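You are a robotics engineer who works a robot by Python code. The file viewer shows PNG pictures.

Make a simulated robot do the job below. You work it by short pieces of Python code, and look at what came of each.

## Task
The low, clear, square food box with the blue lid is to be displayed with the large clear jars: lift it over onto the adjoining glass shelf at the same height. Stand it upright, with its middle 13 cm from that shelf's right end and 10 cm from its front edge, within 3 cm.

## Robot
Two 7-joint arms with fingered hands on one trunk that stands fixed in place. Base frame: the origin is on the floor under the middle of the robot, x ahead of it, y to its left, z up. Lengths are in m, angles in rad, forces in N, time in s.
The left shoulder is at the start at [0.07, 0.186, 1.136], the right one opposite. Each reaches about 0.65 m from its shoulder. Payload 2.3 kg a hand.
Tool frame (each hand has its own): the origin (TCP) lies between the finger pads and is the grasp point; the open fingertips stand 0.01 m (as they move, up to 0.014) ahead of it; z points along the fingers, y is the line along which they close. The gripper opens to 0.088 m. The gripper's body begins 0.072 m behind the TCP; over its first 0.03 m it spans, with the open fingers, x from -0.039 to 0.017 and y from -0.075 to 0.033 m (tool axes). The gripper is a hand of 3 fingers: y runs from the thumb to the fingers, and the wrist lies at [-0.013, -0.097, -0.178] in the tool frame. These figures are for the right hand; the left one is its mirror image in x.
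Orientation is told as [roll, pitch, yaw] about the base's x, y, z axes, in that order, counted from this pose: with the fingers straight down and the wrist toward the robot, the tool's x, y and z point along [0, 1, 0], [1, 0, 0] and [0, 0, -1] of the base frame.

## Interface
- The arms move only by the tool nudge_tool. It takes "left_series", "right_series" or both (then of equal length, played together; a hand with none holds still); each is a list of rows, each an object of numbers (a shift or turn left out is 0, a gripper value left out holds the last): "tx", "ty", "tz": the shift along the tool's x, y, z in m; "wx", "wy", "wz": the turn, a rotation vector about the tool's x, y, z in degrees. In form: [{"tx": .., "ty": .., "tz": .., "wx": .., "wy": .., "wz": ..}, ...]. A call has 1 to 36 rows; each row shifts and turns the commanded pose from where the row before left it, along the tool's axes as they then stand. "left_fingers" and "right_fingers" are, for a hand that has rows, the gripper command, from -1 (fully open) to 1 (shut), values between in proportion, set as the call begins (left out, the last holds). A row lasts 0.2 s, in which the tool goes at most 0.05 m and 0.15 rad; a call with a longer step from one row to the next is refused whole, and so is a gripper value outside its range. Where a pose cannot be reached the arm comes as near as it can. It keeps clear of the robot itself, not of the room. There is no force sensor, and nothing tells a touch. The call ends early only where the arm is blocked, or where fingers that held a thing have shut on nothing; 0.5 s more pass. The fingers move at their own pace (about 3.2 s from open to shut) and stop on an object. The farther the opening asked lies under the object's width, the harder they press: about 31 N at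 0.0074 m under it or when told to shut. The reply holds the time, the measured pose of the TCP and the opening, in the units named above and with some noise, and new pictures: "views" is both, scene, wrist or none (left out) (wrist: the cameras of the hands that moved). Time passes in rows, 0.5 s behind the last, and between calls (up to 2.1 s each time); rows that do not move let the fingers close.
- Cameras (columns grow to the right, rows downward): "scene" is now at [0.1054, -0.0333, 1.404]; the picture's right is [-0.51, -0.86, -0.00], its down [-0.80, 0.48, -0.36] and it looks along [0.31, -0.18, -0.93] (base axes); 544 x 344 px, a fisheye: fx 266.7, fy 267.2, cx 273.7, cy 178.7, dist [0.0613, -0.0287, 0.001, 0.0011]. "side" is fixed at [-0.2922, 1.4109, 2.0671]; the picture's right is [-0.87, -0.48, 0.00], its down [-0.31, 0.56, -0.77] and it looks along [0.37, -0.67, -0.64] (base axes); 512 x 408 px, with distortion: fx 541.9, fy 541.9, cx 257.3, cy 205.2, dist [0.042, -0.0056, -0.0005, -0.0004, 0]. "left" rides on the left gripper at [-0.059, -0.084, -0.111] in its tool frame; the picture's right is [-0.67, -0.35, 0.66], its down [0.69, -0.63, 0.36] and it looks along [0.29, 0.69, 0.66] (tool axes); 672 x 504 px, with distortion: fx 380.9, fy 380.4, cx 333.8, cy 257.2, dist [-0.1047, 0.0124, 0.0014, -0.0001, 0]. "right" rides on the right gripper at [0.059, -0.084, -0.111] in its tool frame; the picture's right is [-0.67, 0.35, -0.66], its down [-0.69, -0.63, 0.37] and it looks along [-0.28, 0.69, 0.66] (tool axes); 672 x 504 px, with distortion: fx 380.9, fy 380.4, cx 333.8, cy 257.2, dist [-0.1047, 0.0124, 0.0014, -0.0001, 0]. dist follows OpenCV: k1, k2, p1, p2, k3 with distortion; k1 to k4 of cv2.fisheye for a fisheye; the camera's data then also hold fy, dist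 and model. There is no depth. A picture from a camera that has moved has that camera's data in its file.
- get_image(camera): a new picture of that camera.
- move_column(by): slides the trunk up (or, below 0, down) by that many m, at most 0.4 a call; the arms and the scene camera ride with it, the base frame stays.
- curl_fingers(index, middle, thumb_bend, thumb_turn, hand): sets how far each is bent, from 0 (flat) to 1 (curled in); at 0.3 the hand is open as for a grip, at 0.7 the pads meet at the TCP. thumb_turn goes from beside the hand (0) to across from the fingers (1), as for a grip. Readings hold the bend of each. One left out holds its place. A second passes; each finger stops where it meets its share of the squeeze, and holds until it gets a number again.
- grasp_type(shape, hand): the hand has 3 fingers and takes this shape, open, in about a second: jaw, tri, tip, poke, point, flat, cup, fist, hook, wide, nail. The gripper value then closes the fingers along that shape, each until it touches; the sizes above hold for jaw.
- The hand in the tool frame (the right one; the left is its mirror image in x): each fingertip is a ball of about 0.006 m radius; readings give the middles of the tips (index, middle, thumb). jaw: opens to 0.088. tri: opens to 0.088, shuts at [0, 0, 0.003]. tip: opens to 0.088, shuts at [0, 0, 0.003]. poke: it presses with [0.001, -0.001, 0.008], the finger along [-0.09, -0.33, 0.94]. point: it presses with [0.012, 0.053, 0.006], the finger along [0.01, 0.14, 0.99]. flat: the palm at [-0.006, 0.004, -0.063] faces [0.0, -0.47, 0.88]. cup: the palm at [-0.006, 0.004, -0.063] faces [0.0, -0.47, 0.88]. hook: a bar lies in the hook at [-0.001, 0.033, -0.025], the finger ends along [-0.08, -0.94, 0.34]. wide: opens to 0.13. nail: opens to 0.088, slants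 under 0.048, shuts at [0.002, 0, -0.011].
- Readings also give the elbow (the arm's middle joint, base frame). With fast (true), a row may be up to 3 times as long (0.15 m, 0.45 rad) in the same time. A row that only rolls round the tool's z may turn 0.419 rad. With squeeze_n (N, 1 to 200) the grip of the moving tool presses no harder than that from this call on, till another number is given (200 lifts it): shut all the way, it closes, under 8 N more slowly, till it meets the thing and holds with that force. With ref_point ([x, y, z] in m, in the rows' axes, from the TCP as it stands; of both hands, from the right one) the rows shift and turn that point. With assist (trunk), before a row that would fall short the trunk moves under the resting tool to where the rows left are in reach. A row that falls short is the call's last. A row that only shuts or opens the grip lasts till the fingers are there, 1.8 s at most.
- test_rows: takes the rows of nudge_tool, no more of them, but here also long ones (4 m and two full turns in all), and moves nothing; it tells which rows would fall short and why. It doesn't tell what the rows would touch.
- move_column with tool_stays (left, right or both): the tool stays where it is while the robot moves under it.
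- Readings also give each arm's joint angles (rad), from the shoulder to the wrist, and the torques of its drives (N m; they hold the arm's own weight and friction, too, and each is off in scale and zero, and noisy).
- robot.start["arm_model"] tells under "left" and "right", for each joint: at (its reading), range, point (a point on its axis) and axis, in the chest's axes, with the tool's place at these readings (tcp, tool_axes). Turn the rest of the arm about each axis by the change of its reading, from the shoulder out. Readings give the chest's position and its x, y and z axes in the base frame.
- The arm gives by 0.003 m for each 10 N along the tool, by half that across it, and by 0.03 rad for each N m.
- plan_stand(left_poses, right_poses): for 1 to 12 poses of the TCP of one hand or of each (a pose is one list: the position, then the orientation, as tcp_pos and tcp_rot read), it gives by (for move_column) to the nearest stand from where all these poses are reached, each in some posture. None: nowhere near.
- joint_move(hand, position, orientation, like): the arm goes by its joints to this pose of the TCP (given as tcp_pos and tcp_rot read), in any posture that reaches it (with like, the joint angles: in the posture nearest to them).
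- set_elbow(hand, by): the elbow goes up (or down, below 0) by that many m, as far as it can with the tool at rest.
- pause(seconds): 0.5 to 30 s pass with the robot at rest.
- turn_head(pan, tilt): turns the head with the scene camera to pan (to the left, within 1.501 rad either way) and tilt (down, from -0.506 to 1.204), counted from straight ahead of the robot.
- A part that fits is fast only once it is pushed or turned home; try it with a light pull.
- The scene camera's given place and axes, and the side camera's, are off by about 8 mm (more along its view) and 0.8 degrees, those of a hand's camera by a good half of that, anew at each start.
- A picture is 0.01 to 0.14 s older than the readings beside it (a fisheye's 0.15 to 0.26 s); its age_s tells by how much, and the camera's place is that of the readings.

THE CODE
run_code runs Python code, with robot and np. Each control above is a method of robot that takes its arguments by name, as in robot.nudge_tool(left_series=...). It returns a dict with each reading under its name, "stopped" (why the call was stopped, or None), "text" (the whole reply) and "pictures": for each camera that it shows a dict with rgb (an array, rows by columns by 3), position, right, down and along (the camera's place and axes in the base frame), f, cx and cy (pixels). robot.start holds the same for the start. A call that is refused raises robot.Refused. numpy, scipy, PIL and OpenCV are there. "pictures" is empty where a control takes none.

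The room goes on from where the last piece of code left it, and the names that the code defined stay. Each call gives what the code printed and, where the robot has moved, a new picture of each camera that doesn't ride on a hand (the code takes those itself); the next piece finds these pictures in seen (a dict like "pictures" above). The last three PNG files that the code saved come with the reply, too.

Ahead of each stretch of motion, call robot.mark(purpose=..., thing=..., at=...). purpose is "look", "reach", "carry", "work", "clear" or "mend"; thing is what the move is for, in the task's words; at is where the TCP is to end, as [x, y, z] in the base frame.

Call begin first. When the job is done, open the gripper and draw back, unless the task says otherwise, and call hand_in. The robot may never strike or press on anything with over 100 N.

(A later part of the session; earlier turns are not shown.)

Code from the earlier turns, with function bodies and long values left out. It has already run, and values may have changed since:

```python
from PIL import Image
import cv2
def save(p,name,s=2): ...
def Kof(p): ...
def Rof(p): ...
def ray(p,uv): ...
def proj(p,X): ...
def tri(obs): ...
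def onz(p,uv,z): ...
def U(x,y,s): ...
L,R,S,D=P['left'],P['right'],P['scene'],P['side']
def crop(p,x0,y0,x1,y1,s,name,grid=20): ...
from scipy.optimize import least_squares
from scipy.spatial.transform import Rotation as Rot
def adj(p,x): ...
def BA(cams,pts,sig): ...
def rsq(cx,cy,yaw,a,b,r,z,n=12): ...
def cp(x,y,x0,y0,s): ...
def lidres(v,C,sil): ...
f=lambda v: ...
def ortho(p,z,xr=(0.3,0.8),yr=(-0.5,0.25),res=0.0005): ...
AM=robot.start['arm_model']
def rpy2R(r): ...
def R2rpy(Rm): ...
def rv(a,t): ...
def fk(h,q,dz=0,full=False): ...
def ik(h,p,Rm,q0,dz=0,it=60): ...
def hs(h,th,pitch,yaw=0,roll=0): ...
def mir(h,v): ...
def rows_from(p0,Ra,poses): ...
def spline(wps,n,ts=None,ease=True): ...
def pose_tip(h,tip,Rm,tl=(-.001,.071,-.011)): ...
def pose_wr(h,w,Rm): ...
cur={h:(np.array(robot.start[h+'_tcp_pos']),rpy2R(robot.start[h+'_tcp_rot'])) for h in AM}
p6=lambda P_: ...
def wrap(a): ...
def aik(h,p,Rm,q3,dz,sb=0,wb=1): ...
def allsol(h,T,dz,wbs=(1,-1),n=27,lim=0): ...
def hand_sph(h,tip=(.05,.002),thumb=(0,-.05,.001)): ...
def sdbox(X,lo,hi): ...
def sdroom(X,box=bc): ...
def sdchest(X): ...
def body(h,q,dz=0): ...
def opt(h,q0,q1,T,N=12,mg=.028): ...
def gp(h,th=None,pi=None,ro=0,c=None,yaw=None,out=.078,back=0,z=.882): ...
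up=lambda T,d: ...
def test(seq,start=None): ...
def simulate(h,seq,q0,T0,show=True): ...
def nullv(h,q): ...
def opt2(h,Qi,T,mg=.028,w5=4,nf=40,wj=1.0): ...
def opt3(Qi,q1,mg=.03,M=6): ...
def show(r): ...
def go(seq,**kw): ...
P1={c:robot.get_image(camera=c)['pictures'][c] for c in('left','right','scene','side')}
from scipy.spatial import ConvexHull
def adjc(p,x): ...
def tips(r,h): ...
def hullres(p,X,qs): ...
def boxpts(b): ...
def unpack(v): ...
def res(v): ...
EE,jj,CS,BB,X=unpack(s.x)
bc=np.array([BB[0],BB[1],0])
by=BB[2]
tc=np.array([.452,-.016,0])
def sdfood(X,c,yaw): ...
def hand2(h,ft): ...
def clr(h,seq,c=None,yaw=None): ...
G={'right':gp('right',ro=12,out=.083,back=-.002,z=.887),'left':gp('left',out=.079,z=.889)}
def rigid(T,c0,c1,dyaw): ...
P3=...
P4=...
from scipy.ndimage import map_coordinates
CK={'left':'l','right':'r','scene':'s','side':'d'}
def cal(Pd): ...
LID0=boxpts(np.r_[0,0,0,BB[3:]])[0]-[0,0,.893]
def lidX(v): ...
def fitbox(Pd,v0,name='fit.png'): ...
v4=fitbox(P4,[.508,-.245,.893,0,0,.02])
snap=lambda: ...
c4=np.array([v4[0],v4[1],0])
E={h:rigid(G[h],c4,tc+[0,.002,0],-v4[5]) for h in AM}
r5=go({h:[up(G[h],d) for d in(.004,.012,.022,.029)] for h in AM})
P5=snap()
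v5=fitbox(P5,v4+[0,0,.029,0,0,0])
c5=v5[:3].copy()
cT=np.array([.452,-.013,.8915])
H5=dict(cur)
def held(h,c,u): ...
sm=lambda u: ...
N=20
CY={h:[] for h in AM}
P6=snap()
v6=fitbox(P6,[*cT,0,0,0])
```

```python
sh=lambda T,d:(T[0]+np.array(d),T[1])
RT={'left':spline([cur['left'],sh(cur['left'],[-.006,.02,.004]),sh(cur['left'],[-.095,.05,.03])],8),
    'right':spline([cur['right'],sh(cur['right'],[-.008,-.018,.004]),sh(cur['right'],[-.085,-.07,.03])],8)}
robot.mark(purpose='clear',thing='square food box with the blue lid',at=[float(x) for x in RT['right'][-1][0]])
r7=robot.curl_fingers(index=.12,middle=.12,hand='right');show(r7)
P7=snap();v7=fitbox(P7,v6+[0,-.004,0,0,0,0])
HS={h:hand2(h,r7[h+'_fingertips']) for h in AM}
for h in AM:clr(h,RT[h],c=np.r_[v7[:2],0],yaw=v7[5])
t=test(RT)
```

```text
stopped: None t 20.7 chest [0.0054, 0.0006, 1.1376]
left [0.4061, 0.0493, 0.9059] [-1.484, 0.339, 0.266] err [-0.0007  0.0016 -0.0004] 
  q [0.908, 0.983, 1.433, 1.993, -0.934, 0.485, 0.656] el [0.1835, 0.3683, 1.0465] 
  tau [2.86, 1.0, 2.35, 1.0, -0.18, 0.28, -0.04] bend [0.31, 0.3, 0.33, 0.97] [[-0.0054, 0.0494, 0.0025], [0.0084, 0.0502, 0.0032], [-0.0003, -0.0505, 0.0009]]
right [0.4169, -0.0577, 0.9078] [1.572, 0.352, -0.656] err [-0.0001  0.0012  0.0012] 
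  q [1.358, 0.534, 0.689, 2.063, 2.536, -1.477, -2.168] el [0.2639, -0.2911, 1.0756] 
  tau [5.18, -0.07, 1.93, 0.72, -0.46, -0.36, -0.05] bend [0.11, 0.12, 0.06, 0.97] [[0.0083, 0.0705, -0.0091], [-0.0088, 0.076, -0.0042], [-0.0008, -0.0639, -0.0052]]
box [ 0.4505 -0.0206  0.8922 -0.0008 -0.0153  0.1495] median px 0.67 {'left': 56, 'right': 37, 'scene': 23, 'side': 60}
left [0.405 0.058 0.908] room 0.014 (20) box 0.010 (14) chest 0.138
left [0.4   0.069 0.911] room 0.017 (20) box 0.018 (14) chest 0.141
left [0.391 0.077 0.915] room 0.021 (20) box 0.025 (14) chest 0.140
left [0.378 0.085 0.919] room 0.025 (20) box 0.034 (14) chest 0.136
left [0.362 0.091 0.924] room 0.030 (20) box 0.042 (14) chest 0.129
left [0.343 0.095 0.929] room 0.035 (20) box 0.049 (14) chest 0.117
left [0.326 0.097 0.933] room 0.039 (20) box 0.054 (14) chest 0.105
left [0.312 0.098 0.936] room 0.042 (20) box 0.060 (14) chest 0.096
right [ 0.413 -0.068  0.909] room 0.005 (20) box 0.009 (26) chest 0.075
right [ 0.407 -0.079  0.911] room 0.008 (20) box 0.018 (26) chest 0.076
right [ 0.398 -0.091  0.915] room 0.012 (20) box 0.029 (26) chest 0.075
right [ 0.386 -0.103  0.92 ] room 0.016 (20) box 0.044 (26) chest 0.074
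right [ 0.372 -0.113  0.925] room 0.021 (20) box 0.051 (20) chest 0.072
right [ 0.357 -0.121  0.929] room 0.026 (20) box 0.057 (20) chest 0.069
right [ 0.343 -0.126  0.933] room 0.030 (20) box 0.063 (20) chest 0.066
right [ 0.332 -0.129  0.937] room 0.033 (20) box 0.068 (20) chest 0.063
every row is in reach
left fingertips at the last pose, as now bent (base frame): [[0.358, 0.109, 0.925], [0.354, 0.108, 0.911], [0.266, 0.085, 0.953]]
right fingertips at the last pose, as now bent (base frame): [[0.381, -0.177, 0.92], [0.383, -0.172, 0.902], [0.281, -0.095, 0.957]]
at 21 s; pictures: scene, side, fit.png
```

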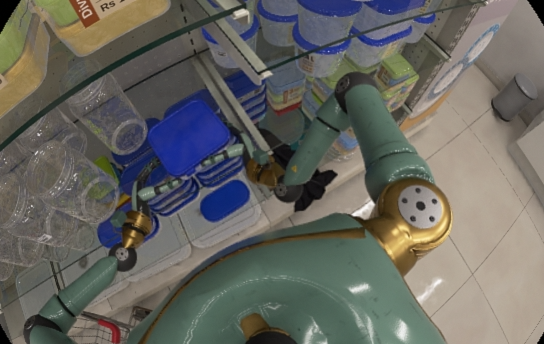

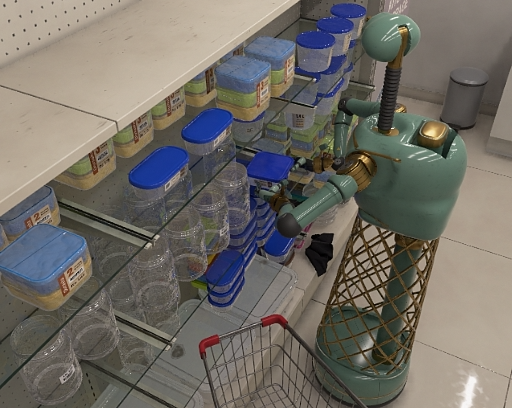

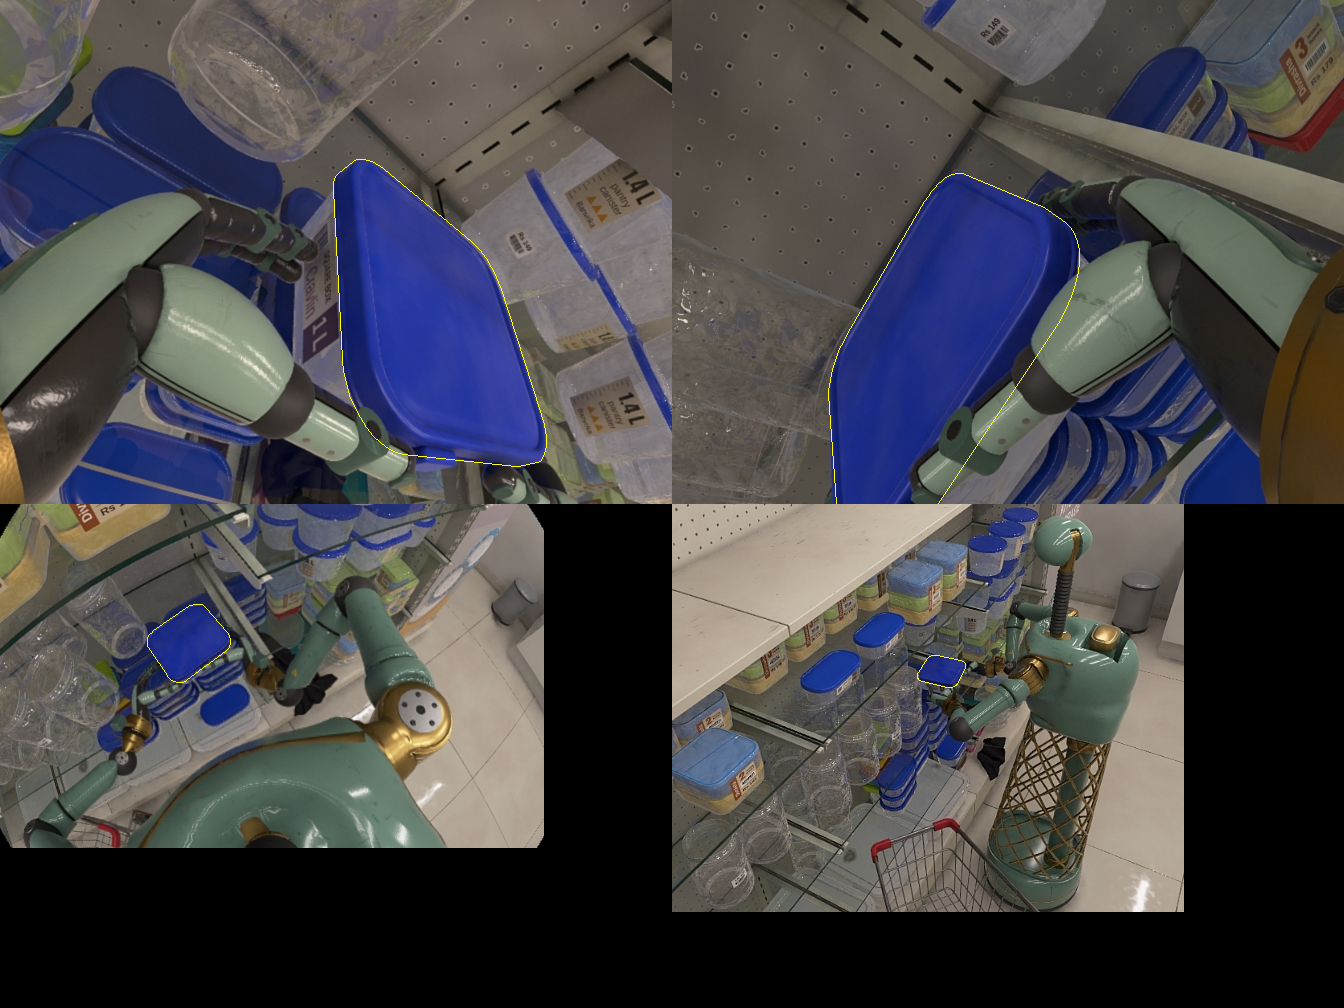

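```python
robot.mark(purpose='clear',thing='square food box with the blue lid',at=[float(x) for x in RT['right'][-1][0]])
r8=go(RT)
P8=snap();v8=fitbox(P8,v7)
print('from right end %.3f, from front edge %.3f'%(v8[1]+.145,v8[0]-.352))
a=np.hstack([D['rgb'],P8['side']['rgb']]);Image.fromarray(a).resize((a.shape[1]*2,a.shape[0]*2),Image.LANCZOS).save('a.png')
a=np.hstack([P1['scene']['rgb'][:280,:460],P8['scene']['rgb'][:280,:460]]);Image.fromarray(a).resize((a.shape[1]*2,a.shape[0]*2),Image.LANCZOS).save('b.png')
```

```text
stopped: None t 23.5 chest [0.0038, 0.0001, 1.1367]
left [0.3092, 0.0985, 0.9353] [-1.484, 0.338, 0.268] err [-0.0026  0.0008 -0.001 ] 
  q [0.759, 1.419, 1.365, 2.396, -1.255, 0.559, 0.771] el [0.1052, 0.4086, 1.0924] 
  tau [1.67, 1.4, 1.58, 1.35, -0.15, 0.34, -0.08] bend [0.31, 0.3, 0.33, 0.97] [[-0.0054, 0.0494, 0.0025], [0.0084, 0.0502, 0.0032], [-0.0003, -0.0505, 0.0009]]
right [0.3315, -0.1282, 0.937] [1.572, 0.352, -0.656] err [-0.0005  0.0007  0.0004] 
  q [1.428, 0.906, 0.363, 2.445, 2.135, -1.593, -2.251] el [0.212, -0.3627, 1.0966] 
  tau [3.84, 0.17, 1.22, 1.33, -0.47, -0.28, -0.03] bend [0.12, 0.12, 0.06, 0.97] [[0.0074, 0.0689, -0.0082], [-0.0088, 0.075, -0.0047], [-0.0008, -0.0639, -0.0052]]
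box [ 0.4511 -0.0183  0.8932  0.0068  0.0088  0.133 ] median px 0.38 {'left': 49, 'right': 54, 'scene': 22, 'side': 63}
from right end 0.127, from front edge 0.099
at 24 s; pictures: scene, side, fit.png, b.png
```

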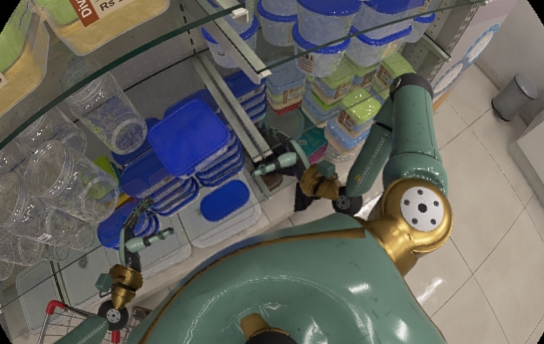

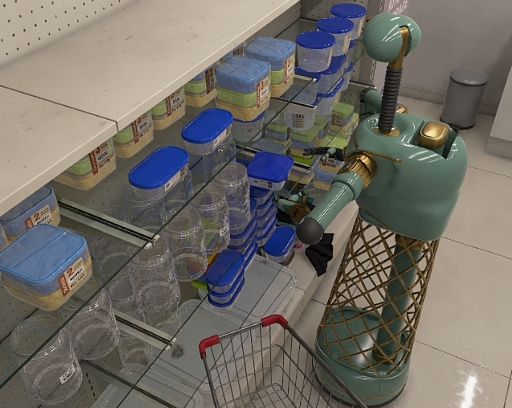

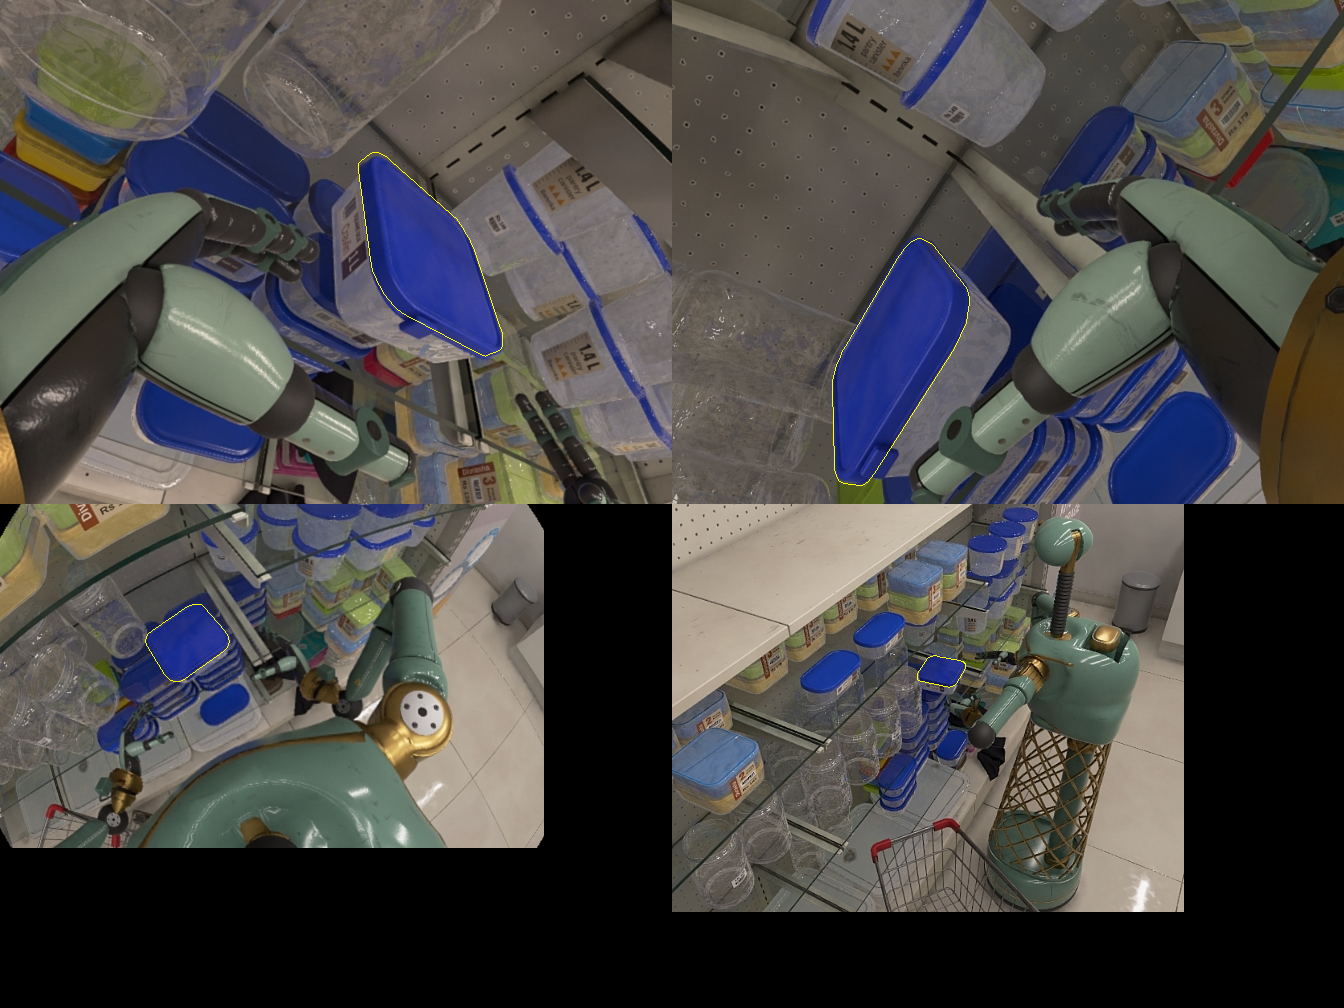

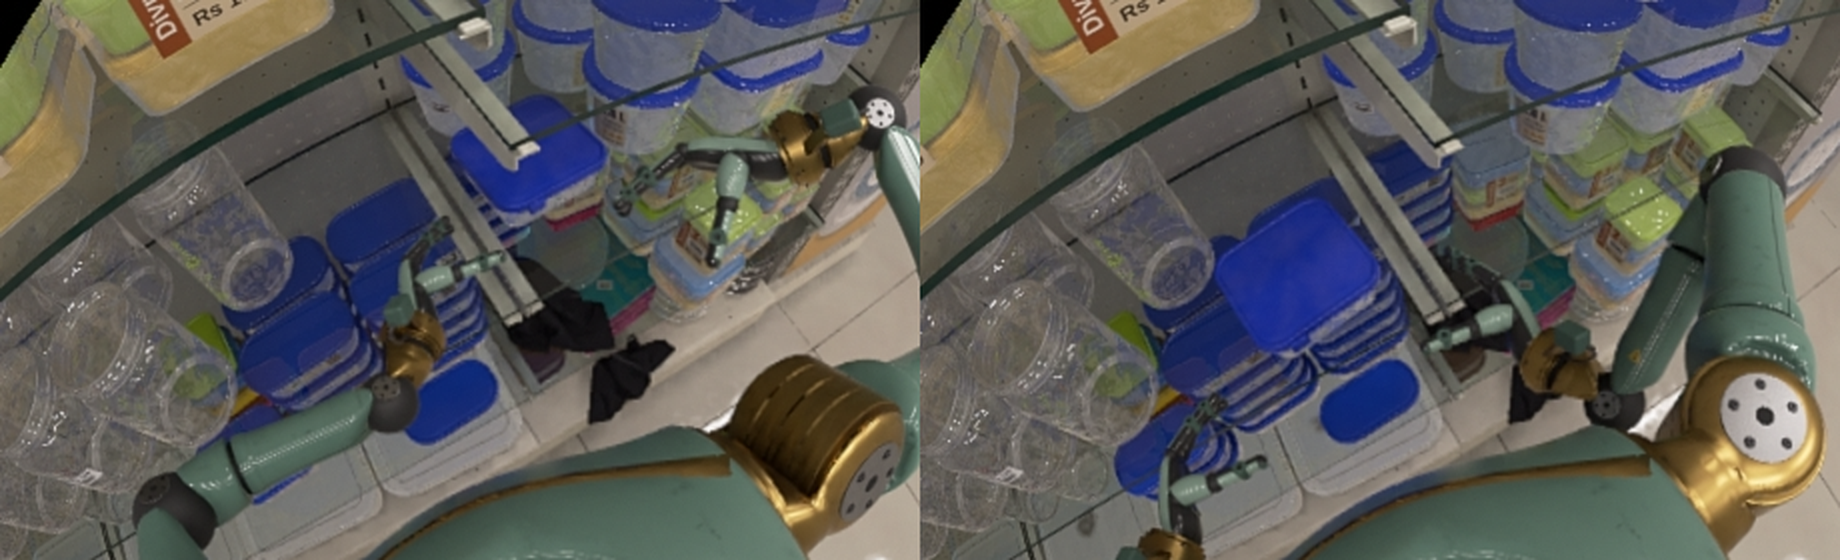

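Request:
hand_in()

```text
Handed in.
```

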